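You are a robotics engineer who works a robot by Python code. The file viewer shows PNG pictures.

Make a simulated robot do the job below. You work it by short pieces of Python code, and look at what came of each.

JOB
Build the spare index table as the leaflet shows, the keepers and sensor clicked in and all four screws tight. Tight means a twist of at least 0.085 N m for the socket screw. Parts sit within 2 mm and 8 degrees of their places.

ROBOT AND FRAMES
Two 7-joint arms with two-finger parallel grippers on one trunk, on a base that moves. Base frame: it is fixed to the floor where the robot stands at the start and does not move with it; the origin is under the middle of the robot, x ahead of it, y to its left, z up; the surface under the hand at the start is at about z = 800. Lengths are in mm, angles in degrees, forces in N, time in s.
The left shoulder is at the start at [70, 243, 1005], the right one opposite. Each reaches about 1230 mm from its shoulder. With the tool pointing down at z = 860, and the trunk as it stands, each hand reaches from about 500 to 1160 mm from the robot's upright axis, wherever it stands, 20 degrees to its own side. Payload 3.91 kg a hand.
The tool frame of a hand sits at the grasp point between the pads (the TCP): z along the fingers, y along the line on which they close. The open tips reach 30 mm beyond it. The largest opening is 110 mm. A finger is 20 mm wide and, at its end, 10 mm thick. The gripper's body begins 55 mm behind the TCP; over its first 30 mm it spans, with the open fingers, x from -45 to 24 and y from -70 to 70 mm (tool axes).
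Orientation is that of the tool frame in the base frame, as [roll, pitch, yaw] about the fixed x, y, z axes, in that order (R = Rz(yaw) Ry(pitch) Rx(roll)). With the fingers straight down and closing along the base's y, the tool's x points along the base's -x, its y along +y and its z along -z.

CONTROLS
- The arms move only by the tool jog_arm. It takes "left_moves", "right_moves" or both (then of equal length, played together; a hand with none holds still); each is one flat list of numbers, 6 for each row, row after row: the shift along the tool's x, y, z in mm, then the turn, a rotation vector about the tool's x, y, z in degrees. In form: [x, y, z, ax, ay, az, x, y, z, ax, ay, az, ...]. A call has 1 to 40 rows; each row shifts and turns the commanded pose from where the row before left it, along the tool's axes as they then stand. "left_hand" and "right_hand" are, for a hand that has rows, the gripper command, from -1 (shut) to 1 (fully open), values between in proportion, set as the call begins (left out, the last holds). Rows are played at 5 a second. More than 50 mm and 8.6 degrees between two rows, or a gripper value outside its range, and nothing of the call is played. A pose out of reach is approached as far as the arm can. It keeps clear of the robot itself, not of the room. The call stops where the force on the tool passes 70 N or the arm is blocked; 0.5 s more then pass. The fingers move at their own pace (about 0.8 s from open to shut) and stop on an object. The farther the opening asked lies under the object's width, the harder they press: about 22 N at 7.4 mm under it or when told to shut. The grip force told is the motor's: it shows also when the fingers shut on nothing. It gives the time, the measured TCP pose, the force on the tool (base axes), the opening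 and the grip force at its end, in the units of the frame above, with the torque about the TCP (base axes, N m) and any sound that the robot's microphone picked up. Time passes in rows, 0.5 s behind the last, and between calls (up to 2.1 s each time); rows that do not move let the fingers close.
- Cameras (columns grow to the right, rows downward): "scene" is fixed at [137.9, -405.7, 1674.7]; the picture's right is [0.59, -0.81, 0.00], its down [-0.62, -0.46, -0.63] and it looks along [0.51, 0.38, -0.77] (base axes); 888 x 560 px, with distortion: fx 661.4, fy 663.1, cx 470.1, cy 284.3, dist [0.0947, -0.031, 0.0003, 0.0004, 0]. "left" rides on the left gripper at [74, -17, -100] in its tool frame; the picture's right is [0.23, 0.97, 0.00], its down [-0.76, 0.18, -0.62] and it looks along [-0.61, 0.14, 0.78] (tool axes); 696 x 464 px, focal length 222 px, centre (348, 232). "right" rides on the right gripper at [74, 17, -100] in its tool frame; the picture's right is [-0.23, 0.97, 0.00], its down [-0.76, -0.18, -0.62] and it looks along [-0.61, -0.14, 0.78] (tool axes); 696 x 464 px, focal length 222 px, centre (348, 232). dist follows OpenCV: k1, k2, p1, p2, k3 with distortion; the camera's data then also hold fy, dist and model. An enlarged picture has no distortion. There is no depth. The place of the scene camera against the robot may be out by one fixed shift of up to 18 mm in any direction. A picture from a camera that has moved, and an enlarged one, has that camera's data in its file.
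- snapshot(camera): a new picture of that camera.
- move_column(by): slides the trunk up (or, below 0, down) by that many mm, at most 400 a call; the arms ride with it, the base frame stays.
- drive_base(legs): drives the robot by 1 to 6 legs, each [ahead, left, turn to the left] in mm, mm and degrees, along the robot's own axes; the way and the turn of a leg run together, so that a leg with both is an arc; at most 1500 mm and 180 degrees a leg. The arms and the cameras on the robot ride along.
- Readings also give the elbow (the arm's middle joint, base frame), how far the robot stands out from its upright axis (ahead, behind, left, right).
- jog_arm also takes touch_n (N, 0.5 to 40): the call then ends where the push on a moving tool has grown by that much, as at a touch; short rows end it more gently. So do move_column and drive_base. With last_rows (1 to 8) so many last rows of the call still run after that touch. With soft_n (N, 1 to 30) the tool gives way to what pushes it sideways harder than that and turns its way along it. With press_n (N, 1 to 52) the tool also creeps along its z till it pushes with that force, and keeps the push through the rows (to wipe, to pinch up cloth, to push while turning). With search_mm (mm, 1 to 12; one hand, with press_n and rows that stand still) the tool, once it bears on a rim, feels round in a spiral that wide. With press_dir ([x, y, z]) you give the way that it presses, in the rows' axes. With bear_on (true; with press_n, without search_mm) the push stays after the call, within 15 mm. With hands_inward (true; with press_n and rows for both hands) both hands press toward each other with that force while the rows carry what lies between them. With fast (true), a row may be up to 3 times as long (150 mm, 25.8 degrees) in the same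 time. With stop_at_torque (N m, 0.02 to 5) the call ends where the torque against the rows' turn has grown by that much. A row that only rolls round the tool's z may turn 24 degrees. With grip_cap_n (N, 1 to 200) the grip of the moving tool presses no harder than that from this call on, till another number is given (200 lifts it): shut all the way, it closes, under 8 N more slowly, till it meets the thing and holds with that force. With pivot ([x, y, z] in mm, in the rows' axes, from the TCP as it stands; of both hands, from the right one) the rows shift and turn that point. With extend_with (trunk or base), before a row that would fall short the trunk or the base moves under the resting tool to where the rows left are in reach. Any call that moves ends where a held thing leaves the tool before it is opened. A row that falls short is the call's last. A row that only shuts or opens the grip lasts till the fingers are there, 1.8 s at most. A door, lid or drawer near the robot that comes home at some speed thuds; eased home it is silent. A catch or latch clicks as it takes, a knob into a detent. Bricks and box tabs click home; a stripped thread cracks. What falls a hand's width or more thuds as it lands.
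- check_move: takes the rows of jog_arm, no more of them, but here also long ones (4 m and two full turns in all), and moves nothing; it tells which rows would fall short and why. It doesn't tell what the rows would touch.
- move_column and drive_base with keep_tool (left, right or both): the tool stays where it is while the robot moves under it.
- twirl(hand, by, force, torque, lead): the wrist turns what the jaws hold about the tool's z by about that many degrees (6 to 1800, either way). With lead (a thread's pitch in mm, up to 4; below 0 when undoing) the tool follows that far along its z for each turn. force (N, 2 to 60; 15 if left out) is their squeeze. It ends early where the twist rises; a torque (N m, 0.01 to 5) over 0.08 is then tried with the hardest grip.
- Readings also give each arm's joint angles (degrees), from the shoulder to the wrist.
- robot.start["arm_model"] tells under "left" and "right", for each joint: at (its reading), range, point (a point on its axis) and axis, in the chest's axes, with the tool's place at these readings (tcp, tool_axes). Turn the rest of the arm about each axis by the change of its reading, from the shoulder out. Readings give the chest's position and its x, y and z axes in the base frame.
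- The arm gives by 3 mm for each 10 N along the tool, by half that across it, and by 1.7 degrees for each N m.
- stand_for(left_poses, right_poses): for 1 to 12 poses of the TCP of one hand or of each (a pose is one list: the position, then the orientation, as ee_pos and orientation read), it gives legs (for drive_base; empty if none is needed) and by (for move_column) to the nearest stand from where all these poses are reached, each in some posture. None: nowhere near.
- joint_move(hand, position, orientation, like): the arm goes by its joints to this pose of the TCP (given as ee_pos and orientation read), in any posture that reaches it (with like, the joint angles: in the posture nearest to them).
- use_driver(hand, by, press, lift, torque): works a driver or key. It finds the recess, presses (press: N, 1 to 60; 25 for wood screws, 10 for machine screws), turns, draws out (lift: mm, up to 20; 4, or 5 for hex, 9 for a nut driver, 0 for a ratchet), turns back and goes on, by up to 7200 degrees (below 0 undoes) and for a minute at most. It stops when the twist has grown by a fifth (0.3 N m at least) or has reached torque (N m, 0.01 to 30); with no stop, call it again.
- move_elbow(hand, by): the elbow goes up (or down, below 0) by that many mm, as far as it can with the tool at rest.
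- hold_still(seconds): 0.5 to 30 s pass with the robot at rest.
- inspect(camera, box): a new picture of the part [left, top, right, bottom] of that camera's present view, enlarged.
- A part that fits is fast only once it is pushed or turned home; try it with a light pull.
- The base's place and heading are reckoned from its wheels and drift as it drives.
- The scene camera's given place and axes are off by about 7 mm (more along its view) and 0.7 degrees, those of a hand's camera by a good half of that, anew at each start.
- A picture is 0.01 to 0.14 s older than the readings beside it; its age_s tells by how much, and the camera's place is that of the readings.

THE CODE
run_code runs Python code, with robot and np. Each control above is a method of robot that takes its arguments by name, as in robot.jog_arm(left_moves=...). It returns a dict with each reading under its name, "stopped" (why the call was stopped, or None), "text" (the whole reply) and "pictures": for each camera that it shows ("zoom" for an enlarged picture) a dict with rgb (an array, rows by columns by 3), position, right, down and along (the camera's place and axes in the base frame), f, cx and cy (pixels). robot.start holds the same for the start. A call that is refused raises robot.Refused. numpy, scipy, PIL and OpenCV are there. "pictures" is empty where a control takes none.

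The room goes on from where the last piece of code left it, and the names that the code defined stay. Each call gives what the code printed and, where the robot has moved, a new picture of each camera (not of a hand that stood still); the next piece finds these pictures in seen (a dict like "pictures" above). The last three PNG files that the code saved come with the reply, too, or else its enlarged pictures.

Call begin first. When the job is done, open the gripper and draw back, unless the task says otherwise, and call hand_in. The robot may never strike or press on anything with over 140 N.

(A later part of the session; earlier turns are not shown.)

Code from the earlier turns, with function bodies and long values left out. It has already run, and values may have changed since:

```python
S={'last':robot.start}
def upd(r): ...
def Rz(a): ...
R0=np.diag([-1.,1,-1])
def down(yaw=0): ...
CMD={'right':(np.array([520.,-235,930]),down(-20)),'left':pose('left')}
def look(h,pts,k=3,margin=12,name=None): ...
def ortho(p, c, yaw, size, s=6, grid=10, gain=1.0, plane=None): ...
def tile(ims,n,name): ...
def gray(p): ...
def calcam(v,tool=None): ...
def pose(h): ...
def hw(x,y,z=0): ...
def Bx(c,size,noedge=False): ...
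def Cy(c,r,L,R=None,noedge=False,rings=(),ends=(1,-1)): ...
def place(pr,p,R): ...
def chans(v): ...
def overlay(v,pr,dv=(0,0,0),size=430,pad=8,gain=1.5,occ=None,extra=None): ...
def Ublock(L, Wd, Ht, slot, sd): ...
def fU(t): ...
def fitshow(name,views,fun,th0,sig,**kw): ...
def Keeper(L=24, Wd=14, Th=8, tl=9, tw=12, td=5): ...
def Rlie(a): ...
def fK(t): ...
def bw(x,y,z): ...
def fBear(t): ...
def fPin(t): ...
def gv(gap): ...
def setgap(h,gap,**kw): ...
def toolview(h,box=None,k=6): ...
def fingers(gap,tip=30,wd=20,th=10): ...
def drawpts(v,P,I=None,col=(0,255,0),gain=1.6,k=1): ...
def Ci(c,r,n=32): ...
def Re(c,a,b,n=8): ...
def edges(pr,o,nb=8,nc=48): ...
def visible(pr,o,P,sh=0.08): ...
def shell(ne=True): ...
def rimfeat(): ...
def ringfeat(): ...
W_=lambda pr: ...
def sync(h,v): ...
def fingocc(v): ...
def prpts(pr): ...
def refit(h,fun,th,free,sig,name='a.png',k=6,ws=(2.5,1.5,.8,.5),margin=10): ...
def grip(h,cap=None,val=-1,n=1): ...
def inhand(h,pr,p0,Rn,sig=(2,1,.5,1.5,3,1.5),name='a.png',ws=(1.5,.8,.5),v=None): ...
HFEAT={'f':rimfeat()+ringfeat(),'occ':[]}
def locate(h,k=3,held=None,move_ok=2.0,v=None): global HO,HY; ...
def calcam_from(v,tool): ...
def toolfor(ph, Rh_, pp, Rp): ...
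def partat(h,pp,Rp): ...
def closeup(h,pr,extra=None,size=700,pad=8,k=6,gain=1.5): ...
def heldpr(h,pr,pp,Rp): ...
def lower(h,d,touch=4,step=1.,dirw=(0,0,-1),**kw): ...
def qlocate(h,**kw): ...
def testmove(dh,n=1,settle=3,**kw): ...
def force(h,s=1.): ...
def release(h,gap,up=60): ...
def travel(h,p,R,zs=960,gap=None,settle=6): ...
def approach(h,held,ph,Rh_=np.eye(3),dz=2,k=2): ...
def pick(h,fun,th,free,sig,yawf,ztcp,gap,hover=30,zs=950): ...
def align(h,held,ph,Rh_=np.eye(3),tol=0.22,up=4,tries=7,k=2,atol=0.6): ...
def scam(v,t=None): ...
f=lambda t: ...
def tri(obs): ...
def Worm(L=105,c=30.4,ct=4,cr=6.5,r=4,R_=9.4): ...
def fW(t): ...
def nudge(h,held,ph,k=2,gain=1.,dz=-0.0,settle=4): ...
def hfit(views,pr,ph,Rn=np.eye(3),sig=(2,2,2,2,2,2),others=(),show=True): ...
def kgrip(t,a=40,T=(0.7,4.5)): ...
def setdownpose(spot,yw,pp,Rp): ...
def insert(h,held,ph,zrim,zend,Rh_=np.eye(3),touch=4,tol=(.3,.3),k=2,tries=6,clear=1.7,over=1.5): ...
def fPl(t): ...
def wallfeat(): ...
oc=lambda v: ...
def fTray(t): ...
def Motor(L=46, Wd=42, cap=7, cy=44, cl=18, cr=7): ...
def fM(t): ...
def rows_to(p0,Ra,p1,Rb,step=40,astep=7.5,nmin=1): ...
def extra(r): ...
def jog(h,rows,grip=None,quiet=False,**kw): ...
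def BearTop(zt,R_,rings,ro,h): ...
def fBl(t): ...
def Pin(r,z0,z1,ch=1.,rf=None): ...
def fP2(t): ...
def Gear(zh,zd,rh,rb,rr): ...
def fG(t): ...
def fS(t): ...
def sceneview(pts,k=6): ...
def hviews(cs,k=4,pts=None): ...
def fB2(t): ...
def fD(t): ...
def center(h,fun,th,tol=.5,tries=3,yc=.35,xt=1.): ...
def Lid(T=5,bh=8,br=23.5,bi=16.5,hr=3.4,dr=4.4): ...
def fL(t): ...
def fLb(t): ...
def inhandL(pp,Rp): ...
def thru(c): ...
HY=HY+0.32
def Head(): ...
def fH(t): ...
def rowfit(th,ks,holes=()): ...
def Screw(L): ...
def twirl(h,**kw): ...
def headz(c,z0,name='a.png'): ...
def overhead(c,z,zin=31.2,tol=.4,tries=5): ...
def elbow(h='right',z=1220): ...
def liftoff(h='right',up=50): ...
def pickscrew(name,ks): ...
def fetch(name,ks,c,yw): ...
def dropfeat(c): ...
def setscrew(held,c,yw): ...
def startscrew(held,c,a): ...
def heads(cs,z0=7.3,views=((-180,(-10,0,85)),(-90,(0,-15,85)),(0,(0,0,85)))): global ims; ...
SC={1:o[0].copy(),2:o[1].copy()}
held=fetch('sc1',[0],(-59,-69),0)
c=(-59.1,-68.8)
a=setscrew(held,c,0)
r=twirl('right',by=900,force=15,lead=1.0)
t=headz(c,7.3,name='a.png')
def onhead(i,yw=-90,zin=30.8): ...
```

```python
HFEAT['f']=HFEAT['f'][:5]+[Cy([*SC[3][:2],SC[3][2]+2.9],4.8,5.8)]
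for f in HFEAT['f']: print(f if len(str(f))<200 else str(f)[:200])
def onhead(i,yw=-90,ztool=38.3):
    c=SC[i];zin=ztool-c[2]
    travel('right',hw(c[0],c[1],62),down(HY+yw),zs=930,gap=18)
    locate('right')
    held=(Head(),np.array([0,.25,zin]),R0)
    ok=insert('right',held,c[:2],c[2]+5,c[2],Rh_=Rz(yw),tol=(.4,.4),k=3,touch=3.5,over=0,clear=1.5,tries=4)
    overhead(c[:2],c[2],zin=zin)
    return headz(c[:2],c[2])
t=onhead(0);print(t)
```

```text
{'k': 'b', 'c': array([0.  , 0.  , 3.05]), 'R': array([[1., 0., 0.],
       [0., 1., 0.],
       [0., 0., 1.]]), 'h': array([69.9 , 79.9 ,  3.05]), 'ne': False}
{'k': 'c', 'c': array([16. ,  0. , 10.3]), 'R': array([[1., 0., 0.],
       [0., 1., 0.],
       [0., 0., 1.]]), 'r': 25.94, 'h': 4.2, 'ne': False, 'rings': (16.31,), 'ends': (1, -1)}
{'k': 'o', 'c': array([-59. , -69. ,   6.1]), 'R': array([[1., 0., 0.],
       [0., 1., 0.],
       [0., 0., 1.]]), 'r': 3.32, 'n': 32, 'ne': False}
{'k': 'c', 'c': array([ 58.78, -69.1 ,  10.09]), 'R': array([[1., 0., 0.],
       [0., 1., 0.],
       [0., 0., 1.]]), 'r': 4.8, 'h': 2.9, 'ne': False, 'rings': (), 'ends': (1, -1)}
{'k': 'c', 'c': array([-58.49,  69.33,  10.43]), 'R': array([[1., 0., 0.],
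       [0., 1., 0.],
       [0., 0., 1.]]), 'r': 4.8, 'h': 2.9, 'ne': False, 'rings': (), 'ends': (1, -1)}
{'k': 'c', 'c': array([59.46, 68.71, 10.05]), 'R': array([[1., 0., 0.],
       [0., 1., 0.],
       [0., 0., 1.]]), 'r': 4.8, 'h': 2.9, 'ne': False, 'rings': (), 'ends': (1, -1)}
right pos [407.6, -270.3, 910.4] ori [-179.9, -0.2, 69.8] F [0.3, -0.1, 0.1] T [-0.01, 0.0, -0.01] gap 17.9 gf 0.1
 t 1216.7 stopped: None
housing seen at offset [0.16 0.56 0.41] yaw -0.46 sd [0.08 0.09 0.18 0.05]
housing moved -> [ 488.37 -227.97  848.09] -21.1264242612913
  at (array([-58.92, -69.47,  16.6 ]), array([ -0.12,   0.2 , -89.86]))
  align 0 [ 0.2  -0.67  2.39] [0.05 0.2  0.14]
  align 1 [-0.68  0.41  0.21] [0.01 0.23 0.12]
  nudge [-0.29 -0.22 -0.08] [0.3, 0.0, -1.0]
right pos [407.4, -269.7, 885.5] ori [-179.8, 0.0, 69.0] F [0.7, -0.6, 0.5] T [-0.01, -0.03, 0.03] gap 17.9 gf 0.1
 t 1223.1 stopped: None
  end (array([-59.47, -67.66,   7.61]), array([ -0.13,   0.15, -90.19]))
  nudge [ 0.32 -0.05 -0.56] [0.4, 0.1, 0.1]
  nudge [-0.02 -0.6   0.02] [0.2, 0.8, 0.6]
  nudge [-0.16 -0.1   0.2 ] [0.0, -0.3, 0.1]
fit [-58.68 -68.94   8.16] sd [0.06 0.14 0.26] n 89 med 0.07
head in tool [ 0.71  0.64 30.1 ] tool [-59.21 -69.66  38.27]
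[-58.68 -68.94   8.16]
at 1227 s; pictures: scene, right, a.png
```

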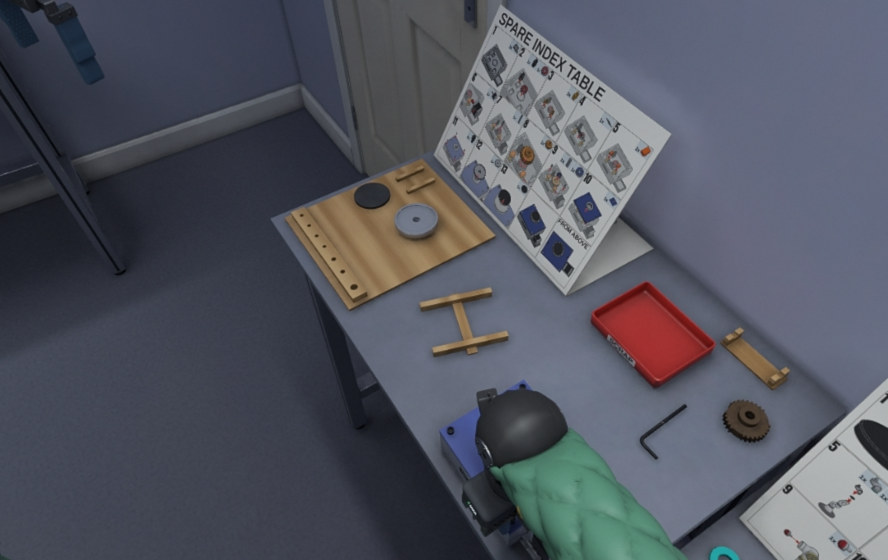

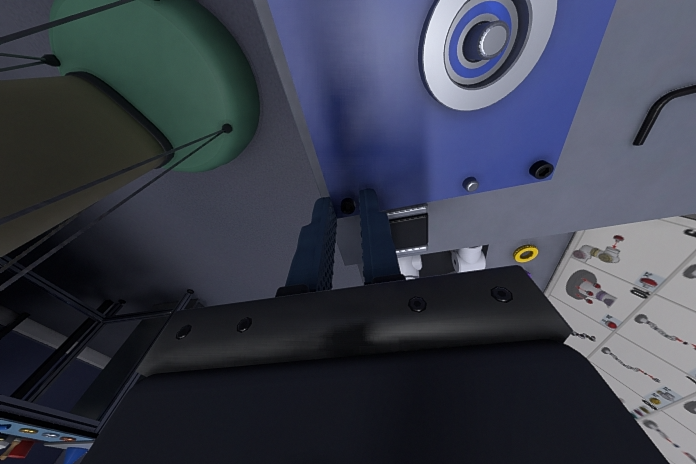

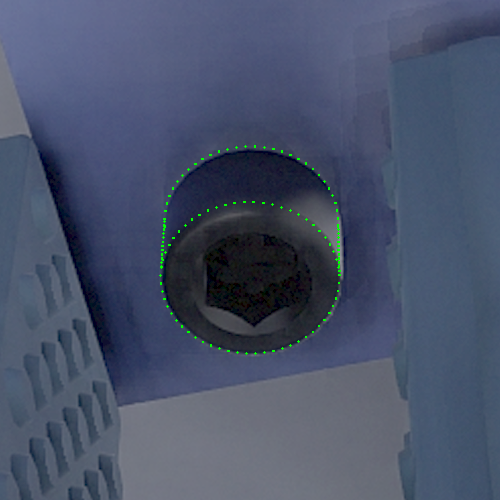

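```python
HFEAT['f']=[f for f in HFEAT['f'] if f['k']!='o']
print(pose('right')[0])
r=twirl('right',by=1080,force=15,lead=1.0,torque=0.15);print(r['text'][-900:])
t=headz(SC[0][:2],6.3,name='a.png');print(t)
```

```text
[ 408.63 -271.76  886.12]
right pos [408.0, -269.1, 885.4] ori [179.9, -0.1, 46.7] F [0.2, 0.5, -0.2] T [-0.02, -0.03, 0.01] gap 16.0 gf 0.2
 t 1269.5 stopped: it turns too hard, or the strokes slip, at about 0.14 N m
  >> fingers rolled: 522.0 | strokes: 6 | stopped: it turns too hard, or the strokes slip, at about 0.14 N m
[45.9, 70.1, -63.7, 134.1, -111.3, 88.2, 14.3]
ft_mean force: [-0.22, -0.13, 0.09]
left_ft_torque: [0.0, -0.02, 0.0]
left_finger_gap: 110.0
left_grasp_force: 0.1
left_joint angles: [78.8, 66.7, -51.3, 129.4, 105.1, -114.4, 64.4]
left_elbow: [201.1, 776.9, 1222.1]
right_ee_pos: [408.0, -269.1, 885.4]
right_orientation: [179.9, -0.1, 46.7]
right_contact_force: [0.2, 0.5, -0.2]
right_mean force: [0.37, 0.12, 0.14]
right_ft_torque: [-0.02, -0.03, 0.01]
right_finger_gap: 16.0
right_grasp_force: 0.2
right_joint angles: [45.9, 70.1, -63.7, 134.1, -111.3, 88.2, 14.3]
right_elbow: [130.1, -688.7, 1106.5]
trunk travel left (down, up): [-690.0, 250.0]
robot x, y, heading: [-107.8, 53.7, 0.1]
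stands out: [608.0, 270.0, 821.0, 827.0]
chest position: [-101.1, 50.9, 1244.7]
chest axes: [[1.0, 0.0016, -0.0067], [-0.0016, 1.0, 0.0], [0.0067, 0.0, 1.0]]
fingers rolled: 522.0
strokes: 6
stopped: it turns too hard, or the strokes slip, at about 0.14 N m
fit [-58.83 -69.04   7.1 ] sd [0.09 0.12 0.26] n 90 med 0.07
head in tool [-0.13  0.84 31.07] tool [-59.6  -68.62  38.17]
[-58.83 -69.04   7.1 ]
at 1270 s; pictures: scene, right, a.png
```

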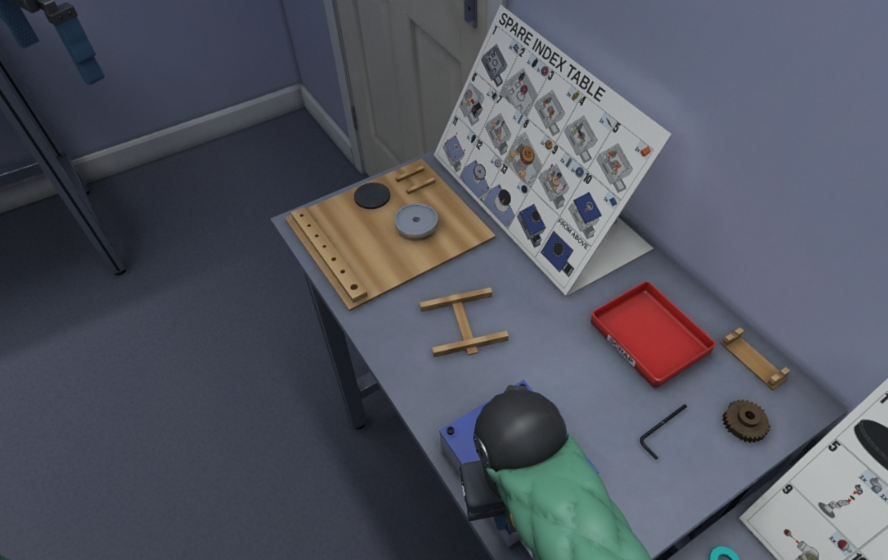

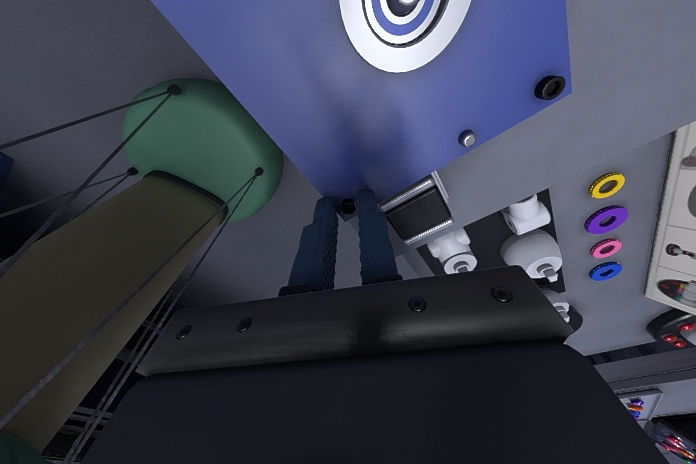

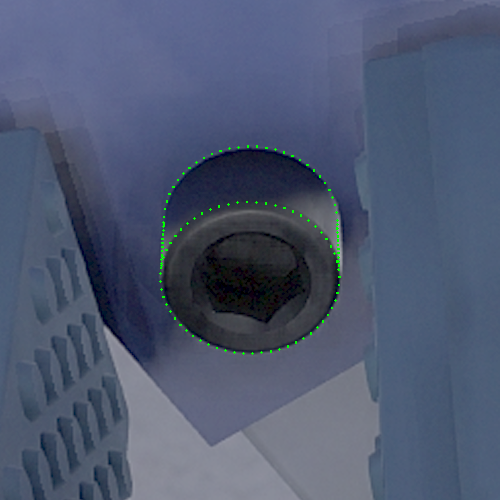

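```python
liftoff(); elbow()
o=heads([SC[i][:2] for i in range(4)],z0=7.0);print(o)
```

```text
elbow [154.4, -696.6, 1218.5] [81.3, 72.8, -96.9, 135.9, -103.3, 81.1, 17.6]
fit [-59.21 -68.58   6.1    0.02  -0.    -0.  ] sd [0.05 0.07 0.12 0.1  0.1  0.01] n 218 med 0.05
fit [ 58.73 -69.12   7.23   0.01   0.01  -0.  ] sd [0.05 0.07 0.12 0.1  0.1  0.01] n 253 med 0.06
fit [-58.54  69.29   7.48  -0.01  -0.01  -0.  ] sd [0.05 0.05 0.12 0.1  0.1  0.01] n 260 med 0.06
fit [59.41 68.71  7.24 -0.02  0.01 -0.  ] sd [0.05 0.05 0.12 0.1  0.1  0.01] n 261 med 0.06
[array([-59.21, -68.58,   6.1 ]), array([ 58.73, -69.12,   7.23]), array([-58.54,  69.29,   7.48]), array([59.41, 68.71,  7.24])]
at 1283 s; pictures: scene, right, a.png
```

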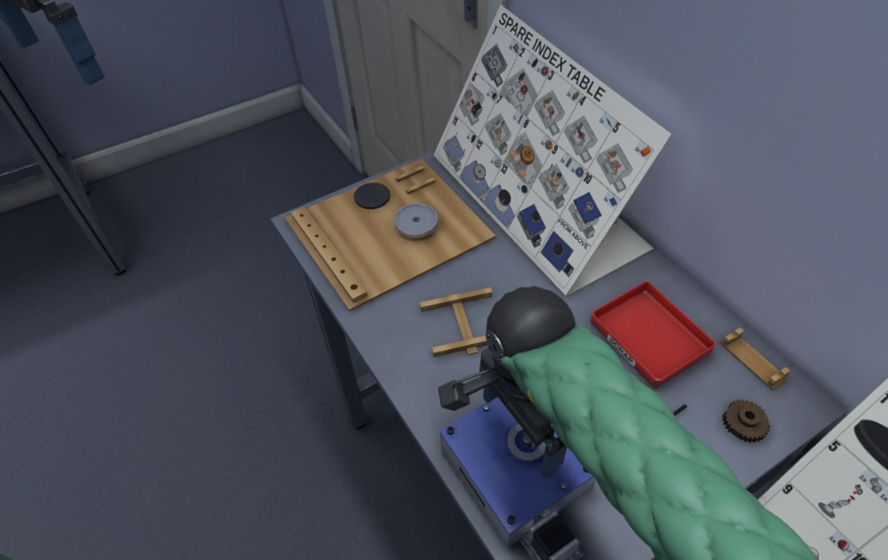

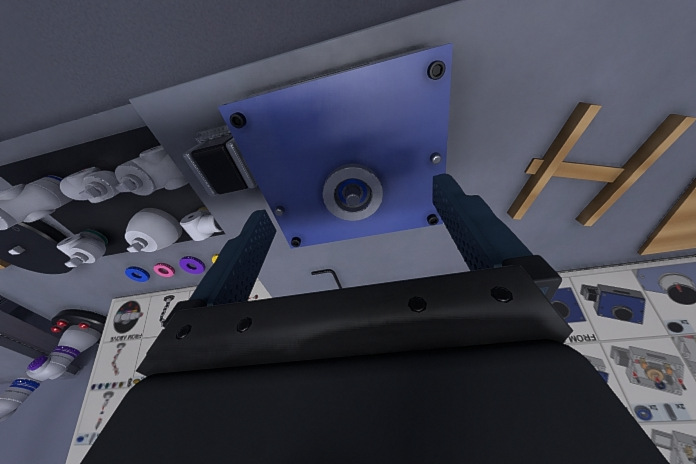

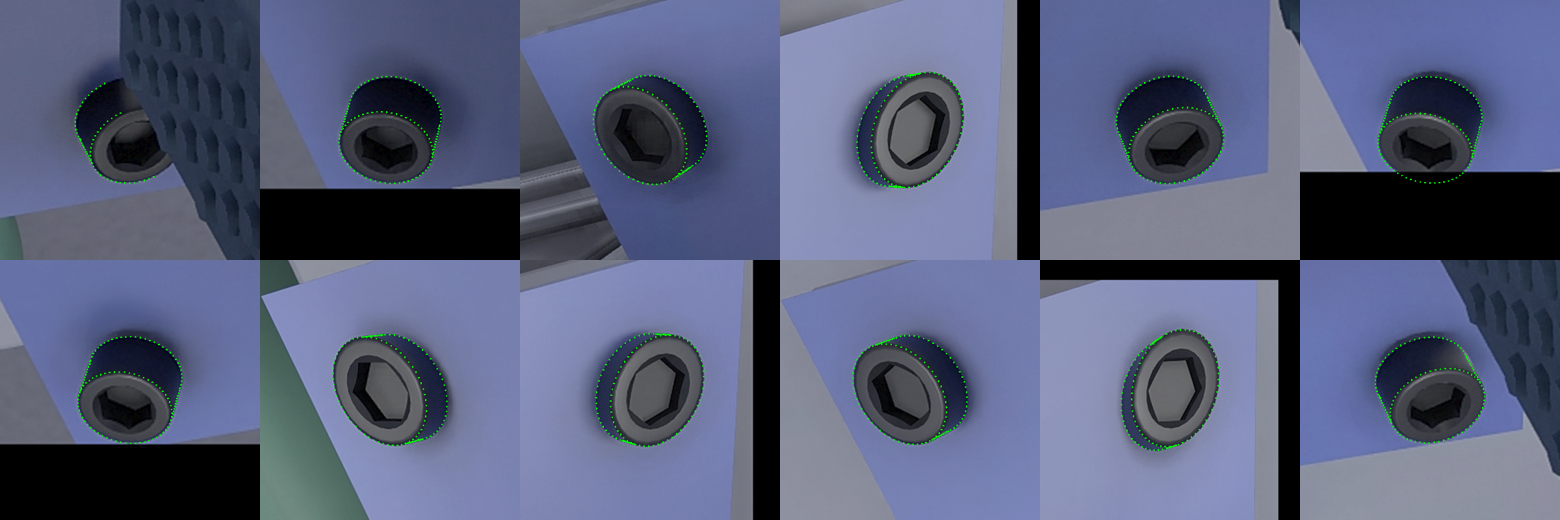

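```python
for i in range(4): SC[i]=np.array(o[i])
LIDF=HFEAT['f'][:2]
def setfeat(skip=()): HFEAT['f']=LIDF+[Cy([*SC[i][:2],SC[i][2]+2.9],4.8,5.8) for i in range(4) if i not in skip]
setfeat()
t=onhead(3,yw=-135,ztool=38.0);print(t)
setfeat([3])
r=twirl('right',by=1080,force=15,lead=1.0,torque=0.15)
t=headz(SC[3][:2],6.3,name='a.png');print(t)
```

```text
right pos [566.9, -183.4, 910.2] ori [179.8, -0.1, 24.2] F [-0.4, 0.4, -0.6] T [-0.01, -0.02, -0.01] gap 18.7 gf 0.1
 t 1288.7 stopped: None
housing seen at offset [ 0.24 -0.14 -0.13] yaw 0.09 sd [0.1  0.07 0.17 0.04]
  at (array([58.91, 68.89, 16.26]), array([   0.28,   -0.15, -135.22]))
  align 0 [-0.5   0.18  2.52] [-0.02 -0.24 -0.22]
  align 1 [-0.16 -0.42 -0.12] [-0.06 -0.2  -0.18]
  nudge [-0.16 -0.47 -0.12] [-0.1, 0.3, -0.4]
  nudge [-0.17 -0.46 -0.14] [-1.1, -0.1, 0.2]
  nudge [ 0.56  0.38 -0.5 ] [-0.1, 0.4, -0.5]
  nudge [-0.35  0.11  0.25] [0.1, 0.1, -0.8]
right pos [567.7, -183.4, 885.9] ori [179.8, -0.1, 24.2] F [0.0, 0.6, 0.0] T [0.0, -0.01, 0.01] gap 18.7 gf 0.2
 t 1299.0 stopped: None
  end (array([59.74, 68.79,  6.64]), array([   0.26,   -0.16, -135.12]))
  nudge [-0.44  0.01  0.17] [0.5, 0.7, 0.2]
  nudge [-0.29  0.05 -0.13] [0.1, 1.0, 0.2]
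fit [59.43 68.68  7.24] sd [0.13 0.09 0.26] n 90 med 0.04
head in tool [ 0.09  0.54 30.73] tool [58.89 69.01 37.97]
[59.43 68.68  7.24]
right pos [568.2, -183.8, 887.1] ori [179.5, -0.2, 24.1] F [0.6, 0.5, -1.0] T [0.02, 0.0, -0.01] gap 16.2 gf 0.0
 t 1368.7 stopped: None
  >> fingers rolled: 1080.0 | strokes: 8
[53.2, 50.5, -62.9, 115.5, -112.3, 97.0, 34.0]
fit [59.41 68.71  6.16] sd [0.13 0.09 0.26] n 90 med 0.05
head in tool [-0.35  0.25 32.73] tool [59.23 69.31 38.88]
[59.41 68.71  6.16]
at 1369 s; pictures: scene, right, a.png
```

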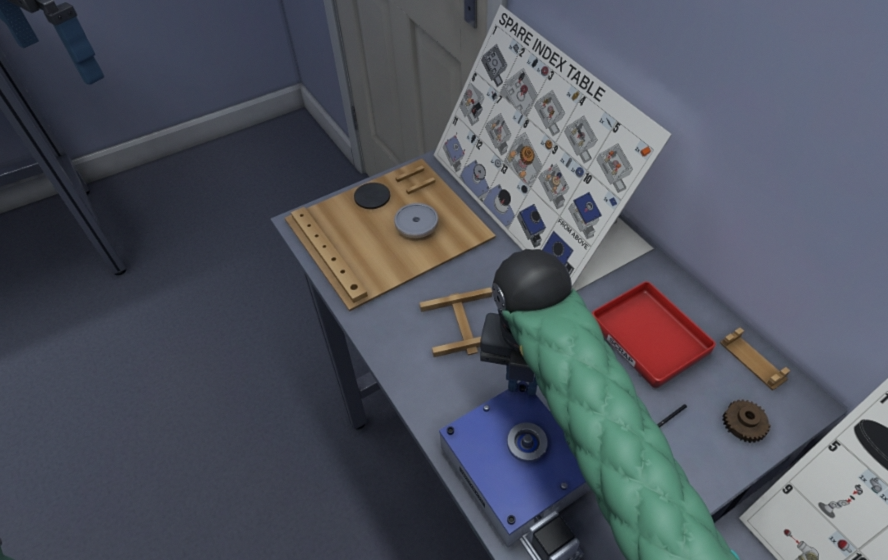

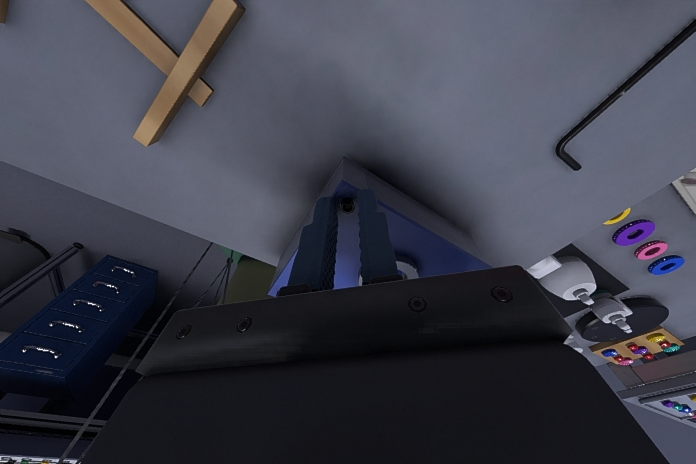

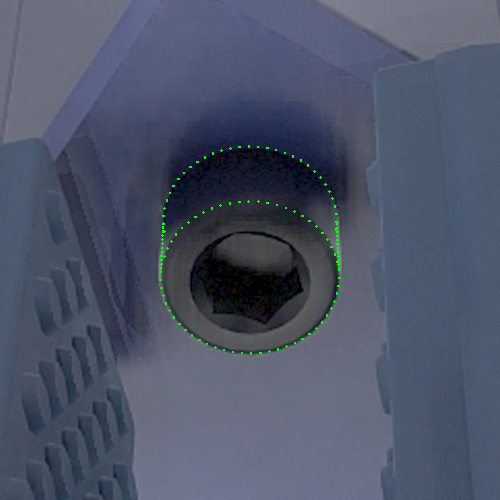

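```python
SC[3]=np.array([59.41,68.71,6.1])
overhead(SC[3][:2],6.1,zin=31.0,tol=.35)
def tq(n=4):
    T=[];F=[]
    for i in range(n):
        r=upd(robot.hold_still(seconds=.5));T.append(r['right_ft_torque']);F.append(r['right_mean force'])
    return np.mean(T,0),np.mean(F,0),np.std(T,0)[2]
print('zero',tq(6))
r=jog('right',[[0]*6]*6,grip=-1,grip_cap_n=200);extra(r)
print('gripped',tq(4))
for i in range(5):
    r=jog('right',[[0,0,0,0,0,3]]*2+[[0]*6]*2,quiet=True);extra(r);print(i,r['right_orientation'],r['right_finger_gap'],r['right_grasp_force'],*tq(4))
```

```text
nudge [-0.15 -0.33 -0.26] [0.7, -0.7, -0.3]
zero (array([ 0., -0.,  0.]), array([ 0.01, -0.01, -0.12]), np.float64(0.011055415967851333))
right pos [567.0, -182.7, 885.0] ori [179.5, -0.1, 24.1] F [-0.3, 0.0, 0.0] T [-0.02, -0.04, -0.01] gap 8.5 gf 22.5
 t 1374.8 stopped: None
gripped (array([0.01, 0.02, 0.01]), array([-0.27,  0.32,  0.09]), np.float64(0.02277608394786075))
0 [179.6, -0.3, 18.1] 8.6 22.4 [ 0.01 -0.01  0.02] [-0.28  0.21 -0.02] 0.02947456530637899
1 [179.2, -0.1, 12.0] 8.7 22.1 [-0.    0.04  0.02] [-0.68  0.29 -0.02] 0.014790199457749039
2 [179.4, -0.5, 6.1] 8.7 22.2 [ 0.03 -0.05  0.05] [ 2.19  1.57 -0.2 ] 0.03191786333700926
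3 [179.5, -0.4, -0.1] 8.8 21.5 [ 0.05 -0.06  0.01] [ 2.17  1.66 -0.06] 0.01802775637731995
4 [179.4, -0.3, -6.0] 8.7 21.8 [-0.01 -0.   -0.01] [-0.51 -0.7   1.4 ] 0.017320508075688773
at 1391 s; pictures: scene, right, 1948_zoom.png, 1949_zoom.png, 1950_zoom.png
```

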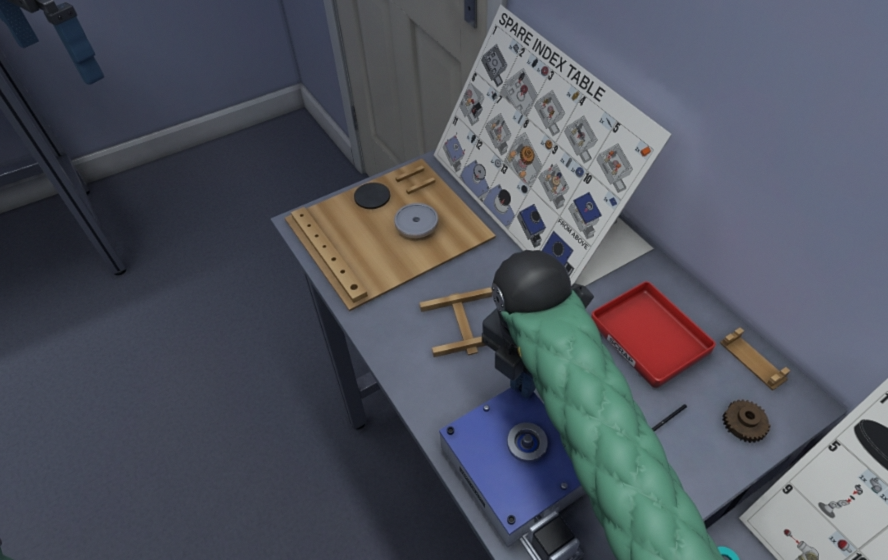

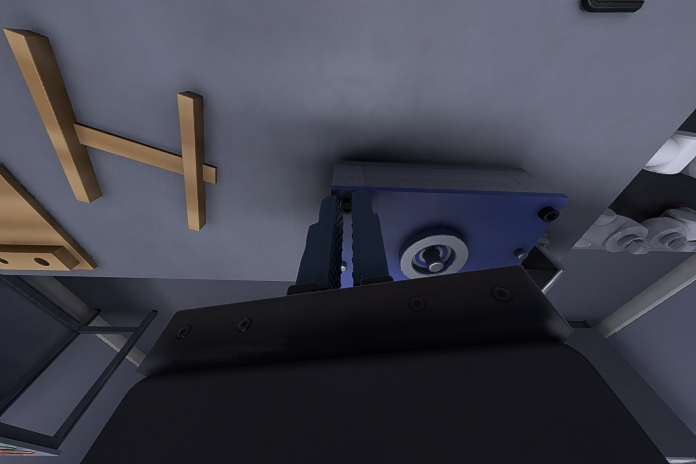

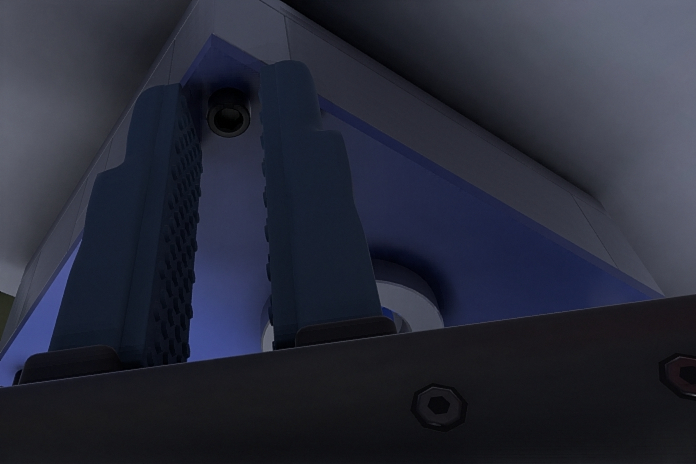

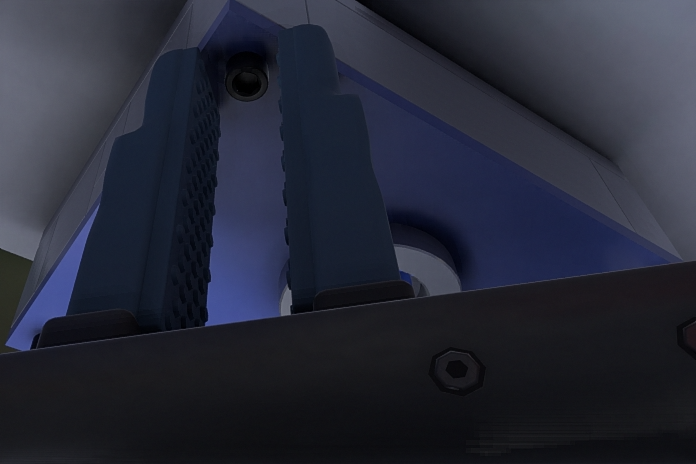

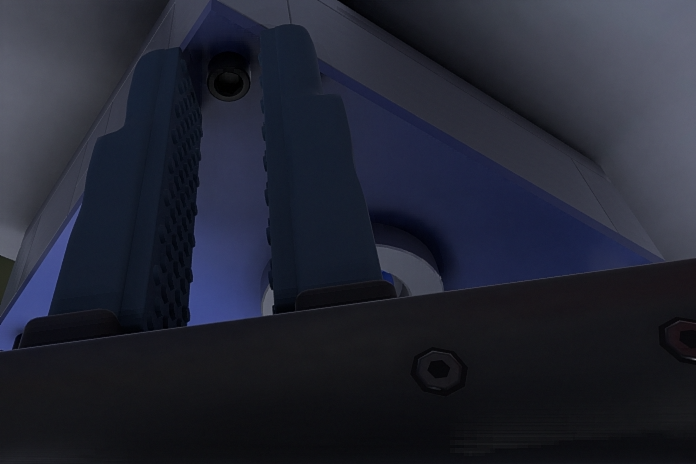

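```python
def hexview(i,name=None,loc=True):
    if loc: qlocate('right',k=3)
    c=SC[i];pr=W_(place(Head(),c,np.eye(3)));m=look('right',prpts(pr),6,12);gray(m);q=calcam(m,CMD['right'])
    return q
q=hexview(3);print(q.keys())
```

```text
dict_keys(['position', 'right', 'down', 'along', 'f', 'cx', 'cy', 'age_s', 'rgb', 'cam', 'ee', 'cmd', 'q', 'gap', 'g', 'tool'])
at 1391 s; pictures: 1988_zoom.png, 1989_zoom.png, 1990_zoom.png
```

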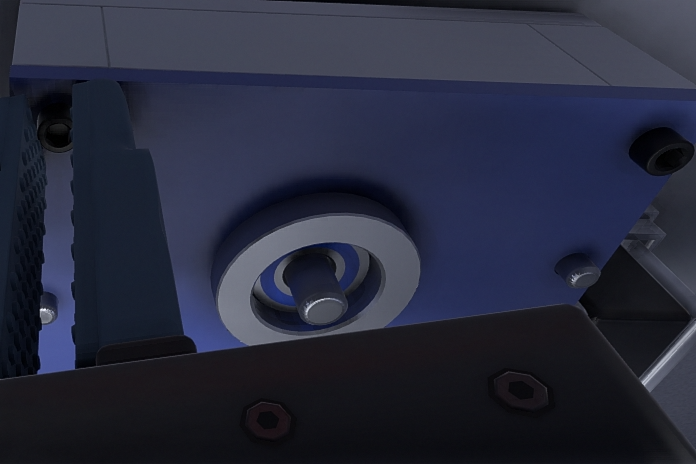

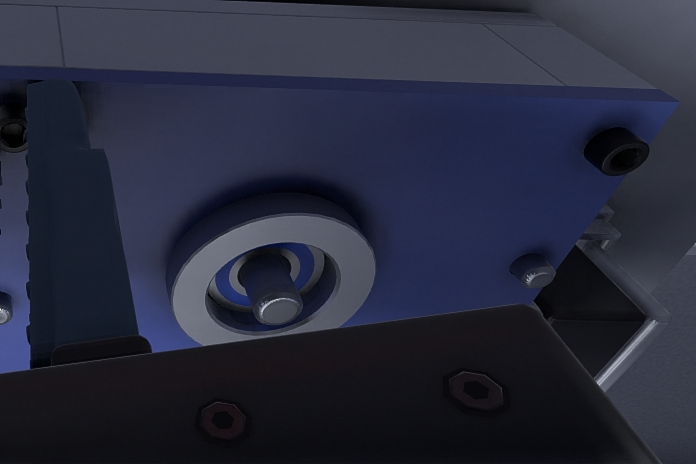

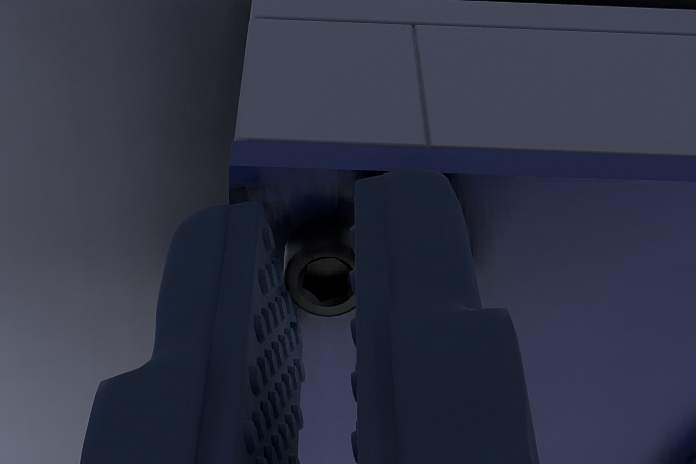

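```python
def hexim(i,q=None):
    q=q or hexview(i);c=SC[i]
    return ortho(q,hw(c[0],c[1],c[2]+5.3),HY,13,s=30,grid=0,gain=2.6)
ims=[hexim(3,q)]
for i in range(2):
    r=jog('right',[[0,0,0,0,0,2]]*10+[[0]*6]*0,stop_at_torque=0.12);extra(r);print(r['right_ft_torque'],r['stopped']);ims.append(hexim(3))
tile(ims,3,'a.png')
```

```text
right pos [567.3, -183.9, 886.2] ori [179.5, -0.2, -25.9] F [-0.4, -0.7, 1.3] T [-0.01, -0.03, -0.01] gap 8.0 gf 21.9
 t 1393.6 stopped: None
[-0.01, -0.03, -0.01] None
right pos [567.1, -184.1, 886.2] ori [179.7, -0.6, -45.5] F [-2.1, -0.3, 0.1] T [0.01, -0.01, 0.06] gap 7.6 gf 21.9
 t 1397.3 stopped: None
[0.01, -0.01, 0.06] None
at 1397 s; pictures: scene, right, a.png
```

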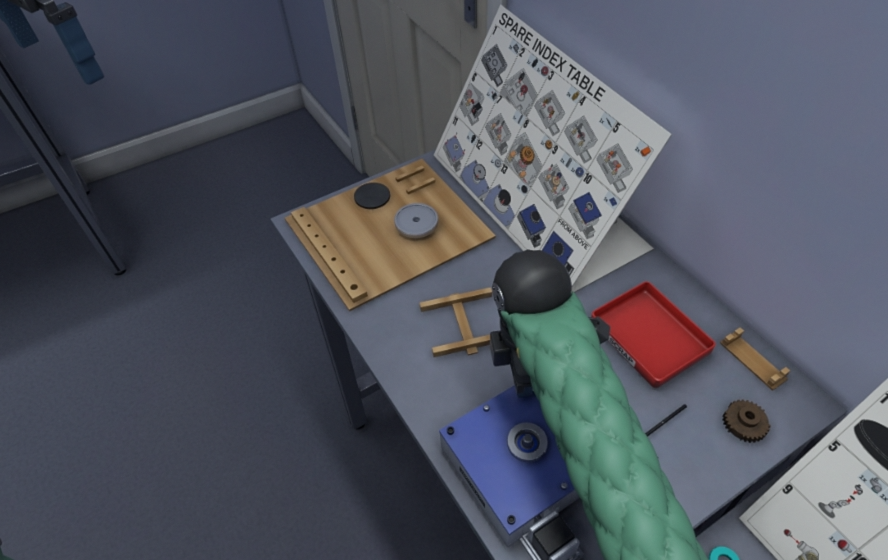

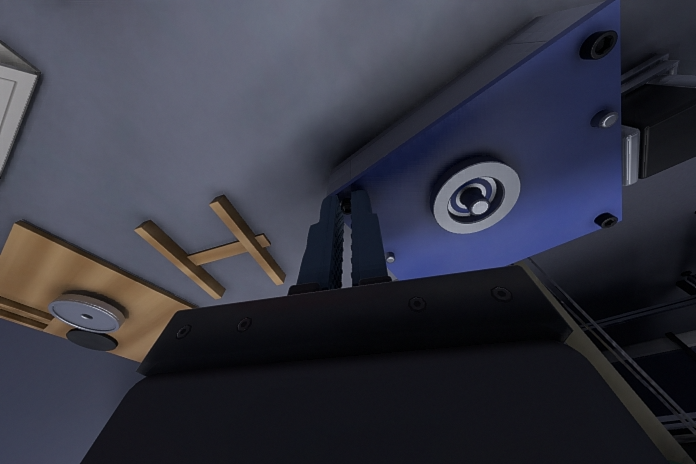

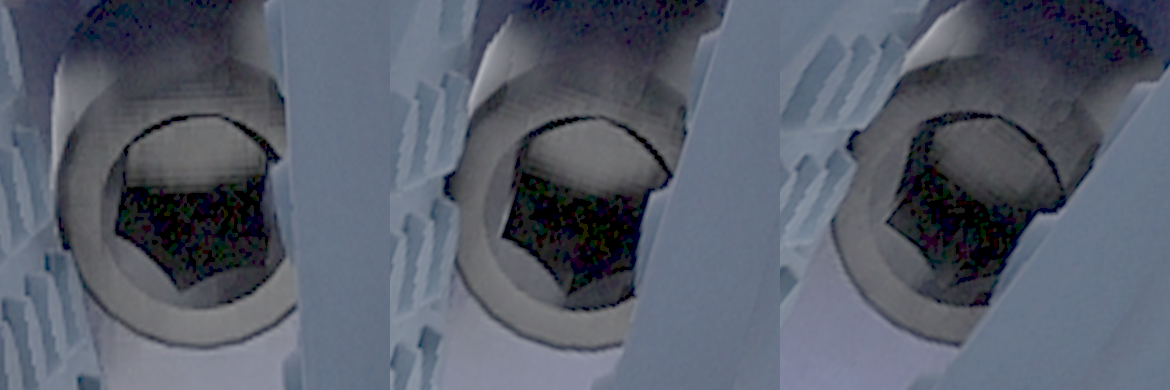

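```python
r=setgap('right',18,quiet=True);extra(r);liftoff();elbow();print(S['last']['right_joint angles'])
setfeat()
t=onhead(1,yw=-135,ztool=37.8);print(t)
setfeat([1])
r=twirl('right',by=600,force=22,lead=1.0,torque=0.15)
t=headz(SC[1][:2],6.3,name='a.png');print(t)
```

```text
elbow [310.1, -607.8, 1216.4] [87.2, 53.9, -99.5, 117.1, -97.6, 80.6, 110.3]
[87.2, 53.9, -99.5, 117.1, -97.6, 80.6, 110.3]
right pos [517.3, -313.6, 909.4] ori [-179.9, -0.5, 24.4] F [-0.7, -0.7, 0.0] T [0.0, 0.01, 0.0] gap 17.9 gf 0.2
 t 1405.7 stopped: None
housing seen at offset [0.39 0.53 0.17] yaw 0.02 sd [0.04 0.04 0.07 0.02]
  at (array([ 59.19, -68.54,  16.01]), array([  -0.01,   -0.08, -134.92]))
  align 0 [0.46 0.58 2.28] [-0.06 -0.01  0.08]
  align 1 [-0.22 -0.52  0.57] [-0.06 -0.01  0.07]
  nudge [-0.09  0.24  0.21] [0.4, -0.3, -1.1]
right pos [517.4, -312.0, 885.5] ori [-179.9, 0.0, 24.5] F [0.3, 0.3, -0.2] T [-0.02, -0.04, -0.03] gap 17.9 gf 0.1
 t 1412.1 stopped: None
  end (array([ 58.48, -68.71,   6.81]), array([   0.05,   -0.02, -134.94]))
  nudge [ 0.22 -0.22  0.31] [0.5, 0.5, -0.4]
fit [ 58.8  -69.21   7.21] sd [0.13 0.09 0.25] n 90 med 0.04
head in tool [-0.01  0.07 30.87] tool [ 58.72 -69.14  38.08]
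[ 58.8  -69.21   7.21]
right pos [517.8, -312.4, 886.8] ori [-179.6, 0.2, 60.8] F [-0.2, -0.1, 0.8] T [0.03, 0.02, 0.01] gap 15.6 gf 0.1
 t 1455.3 stopped: the twist at the wrist rose to the torque asked for
  >> fingers rolled: 553.0 | strokes: 6 | stopped: the twist at the wrist rose to the torque asked for
[55.6, 67.0, -68.1, 120.1, -106.1, 87.7, -10.0]
fit [ 58.7  -69.12   6.14] sd [0.08 0.14 0.26] n 73 med 0.06
head in tool [-0.7   0.83 32.14] tool [ 58.23 -68.28  38.28]
[ 58.7  -69.12   6.14]
at 1455 s; pictures: scene, right, a.png
```

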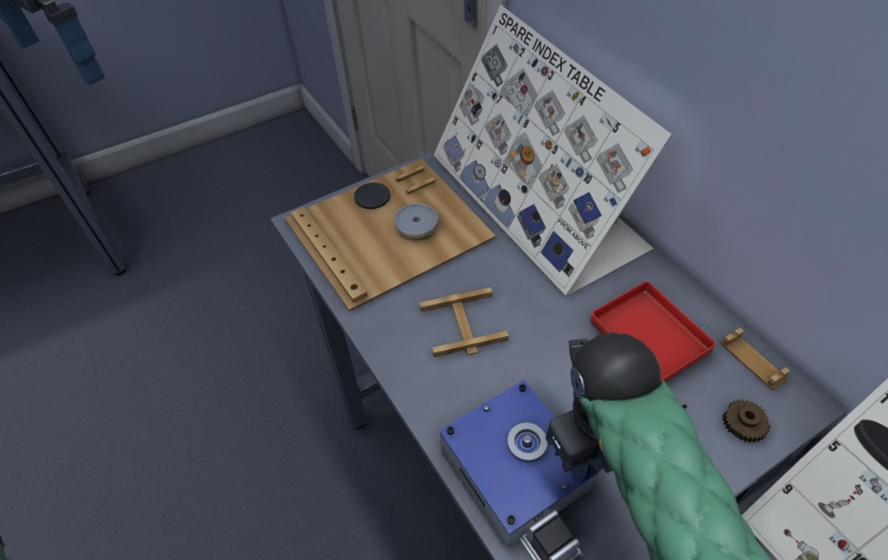

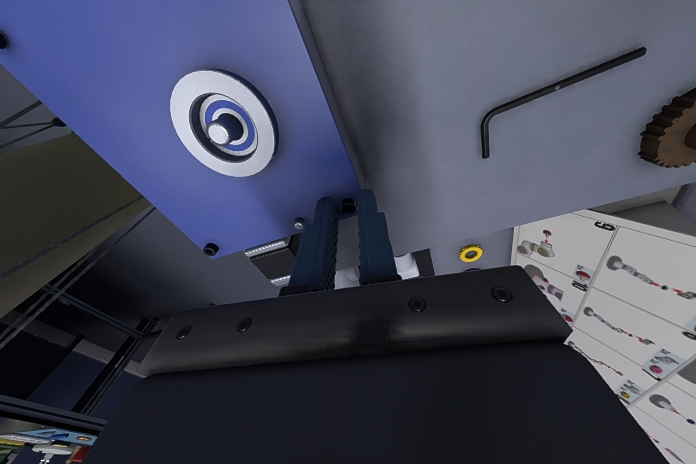

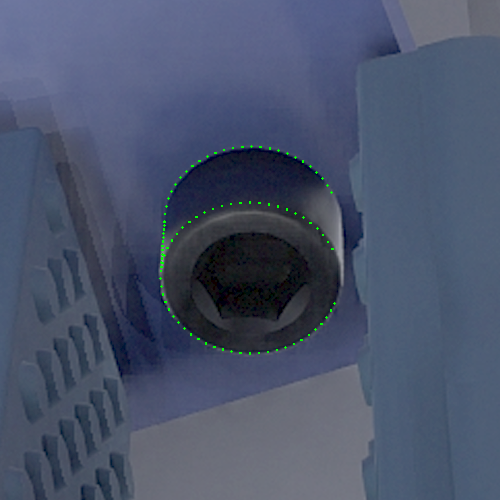

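```python
SC[1]=np.array([58.72,-69.12,6.1]);liftoff();elbow();setfeat()
t=onhead(2,yw=-45,ztool=37.8);print(t)
setfeat([2])
r=twirl('right',by=720,force=22,lead=1.0,torque=0.15)
t=headz(SC[2][:2],6.3,name='a.png');print(t)
```

```text
elbow [187.7, -686.6, 1209.5] [86.1, 69.3, -97.4, 121.7, -97.0, 81.3, -7.8]
right pos [455.5, -143.0, 911.1] ori [-179.9, 0.2, 114.6] F [1.9, -0.5, -0.3] T [0.03, 0.01, 0.02] gap 18.6 gf 0.0
 t 1462.8 stopped: None
housing seen at offset [ 1.43  0.35 -0.24] yaw -0.04 sd [0.08 0.09 0.15 0.04]
  at (array([-58.18,  69.17,  15.08]), array([  0.3 ,  -0.16, -45.13]))
  align 0 [ 0.37 -0.12  1.1 ] [ 0.21 -0.26 -0.13]
  align 1 [ 0.33 -0.61  0.77] [ 0.22 -0.25 -0.15]
  nudge [-0.3   0.09 -0.35] [-0.2, 0.0, -0.7]
right pos [457.2, -141.0, 885.5] ori [179.7, 0.0, 114.1] F [0.8, -1.0, 0.6] T [-0.01, -0.01, 0.03] gap 18.6 gf 0.1
 t 1469.3 stopped: None
  end (array([-59.25,  70.41,   7.95]), array([  0.32,  -0.16, -45.12]))
  nudge [-0.09 -0.09  0.25] [-0.3, 0.4, 0.9]
fit [-58.5   69.33   7.6 ] sd [0.09 0.13 0.25] n 90 med 0.07
head in tool [-0.18  0.44 30.75] tool [-59.09  69.03  38.34]
[-58.5   69.33   7.6 ]
right pos [456.2, -142.6, 884.3] ori [-179.8, -0.1, -65.8] F [0.2, -0.2, -0.6] T [0.0, 0.02, 0.01] gap 16.7 gf 0.2
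 t 1507.7 stopped: None
  >> fingers rolled: 720.0 | strokes: 5
[40.4, 47.8, -51.9, 129.5, -116.9, 106.5, 132.6]
fit [-58.24  69.49   7.07] sd [0.09 0.13 0.26] n 90 med 0.04
head in tool [ 0.39  0.72 29.32] tool [-58.13  70.24  36.4 ]
[-58.24  69.49   7.07]
at 1508 s; pictures: scene, right, a.png
```

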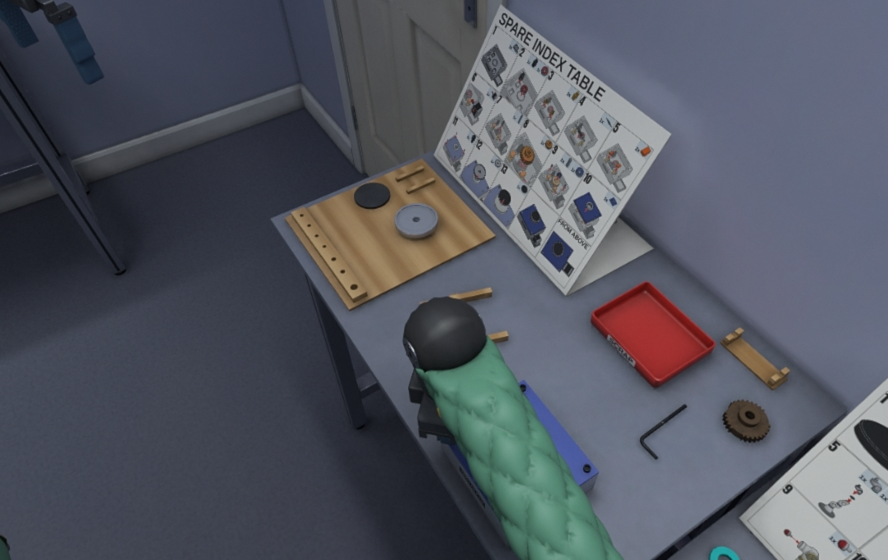

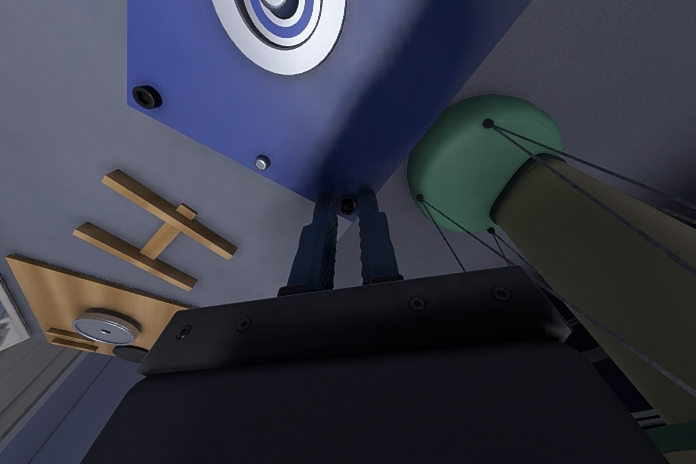

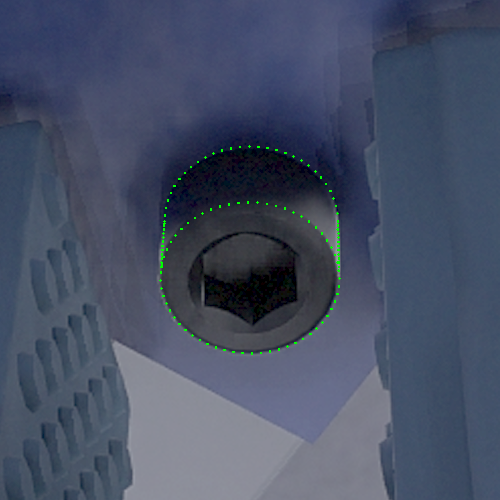

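```python
liftoff();elbow();setfeat([2])
o=heads([SC[i][:2] for i in range(4)],z0=6.4);print(o)
```

```text
elbow [301.2, -614.0, 1217.5] [89.0, 54.9, -102.5, 131.1, -100.0, 80.1, 143.2]
fit [-59.21 -68.59   6.14   0.02  -0.01  -0.  ] sd [0.05 0.07 0.12 0.1  0.1  0.01] n 225 med 0.05
fit [ 58.7  -69.12   6.16   0.01   0.01   0.  ] sd [0.05 0.06 0.12 0.1  0.1  0.01] n 265 med 0.05
fit [-58.59  69.27   6.1   -0.01  -0.01  -0.  ] sd [0.05 0.05 0.12 0.1  0.1  0.01] n 263 med 0.08
fit [59.36 68.71  6.1  -0.01  0.01 -0.  ] sd [0.05 0.05 0.12 0.1  0.1  0.01] n 261 med 0.06
[array([-59.21, -68.59,   6.14]), array([ 58.7 , -69.12,   6.16]), array([-58.59,  69.27,   6.1 ]), array([59.36, 68.71,  6.1 ])]
at 1522 s; pictures: scene, right, a.png
```

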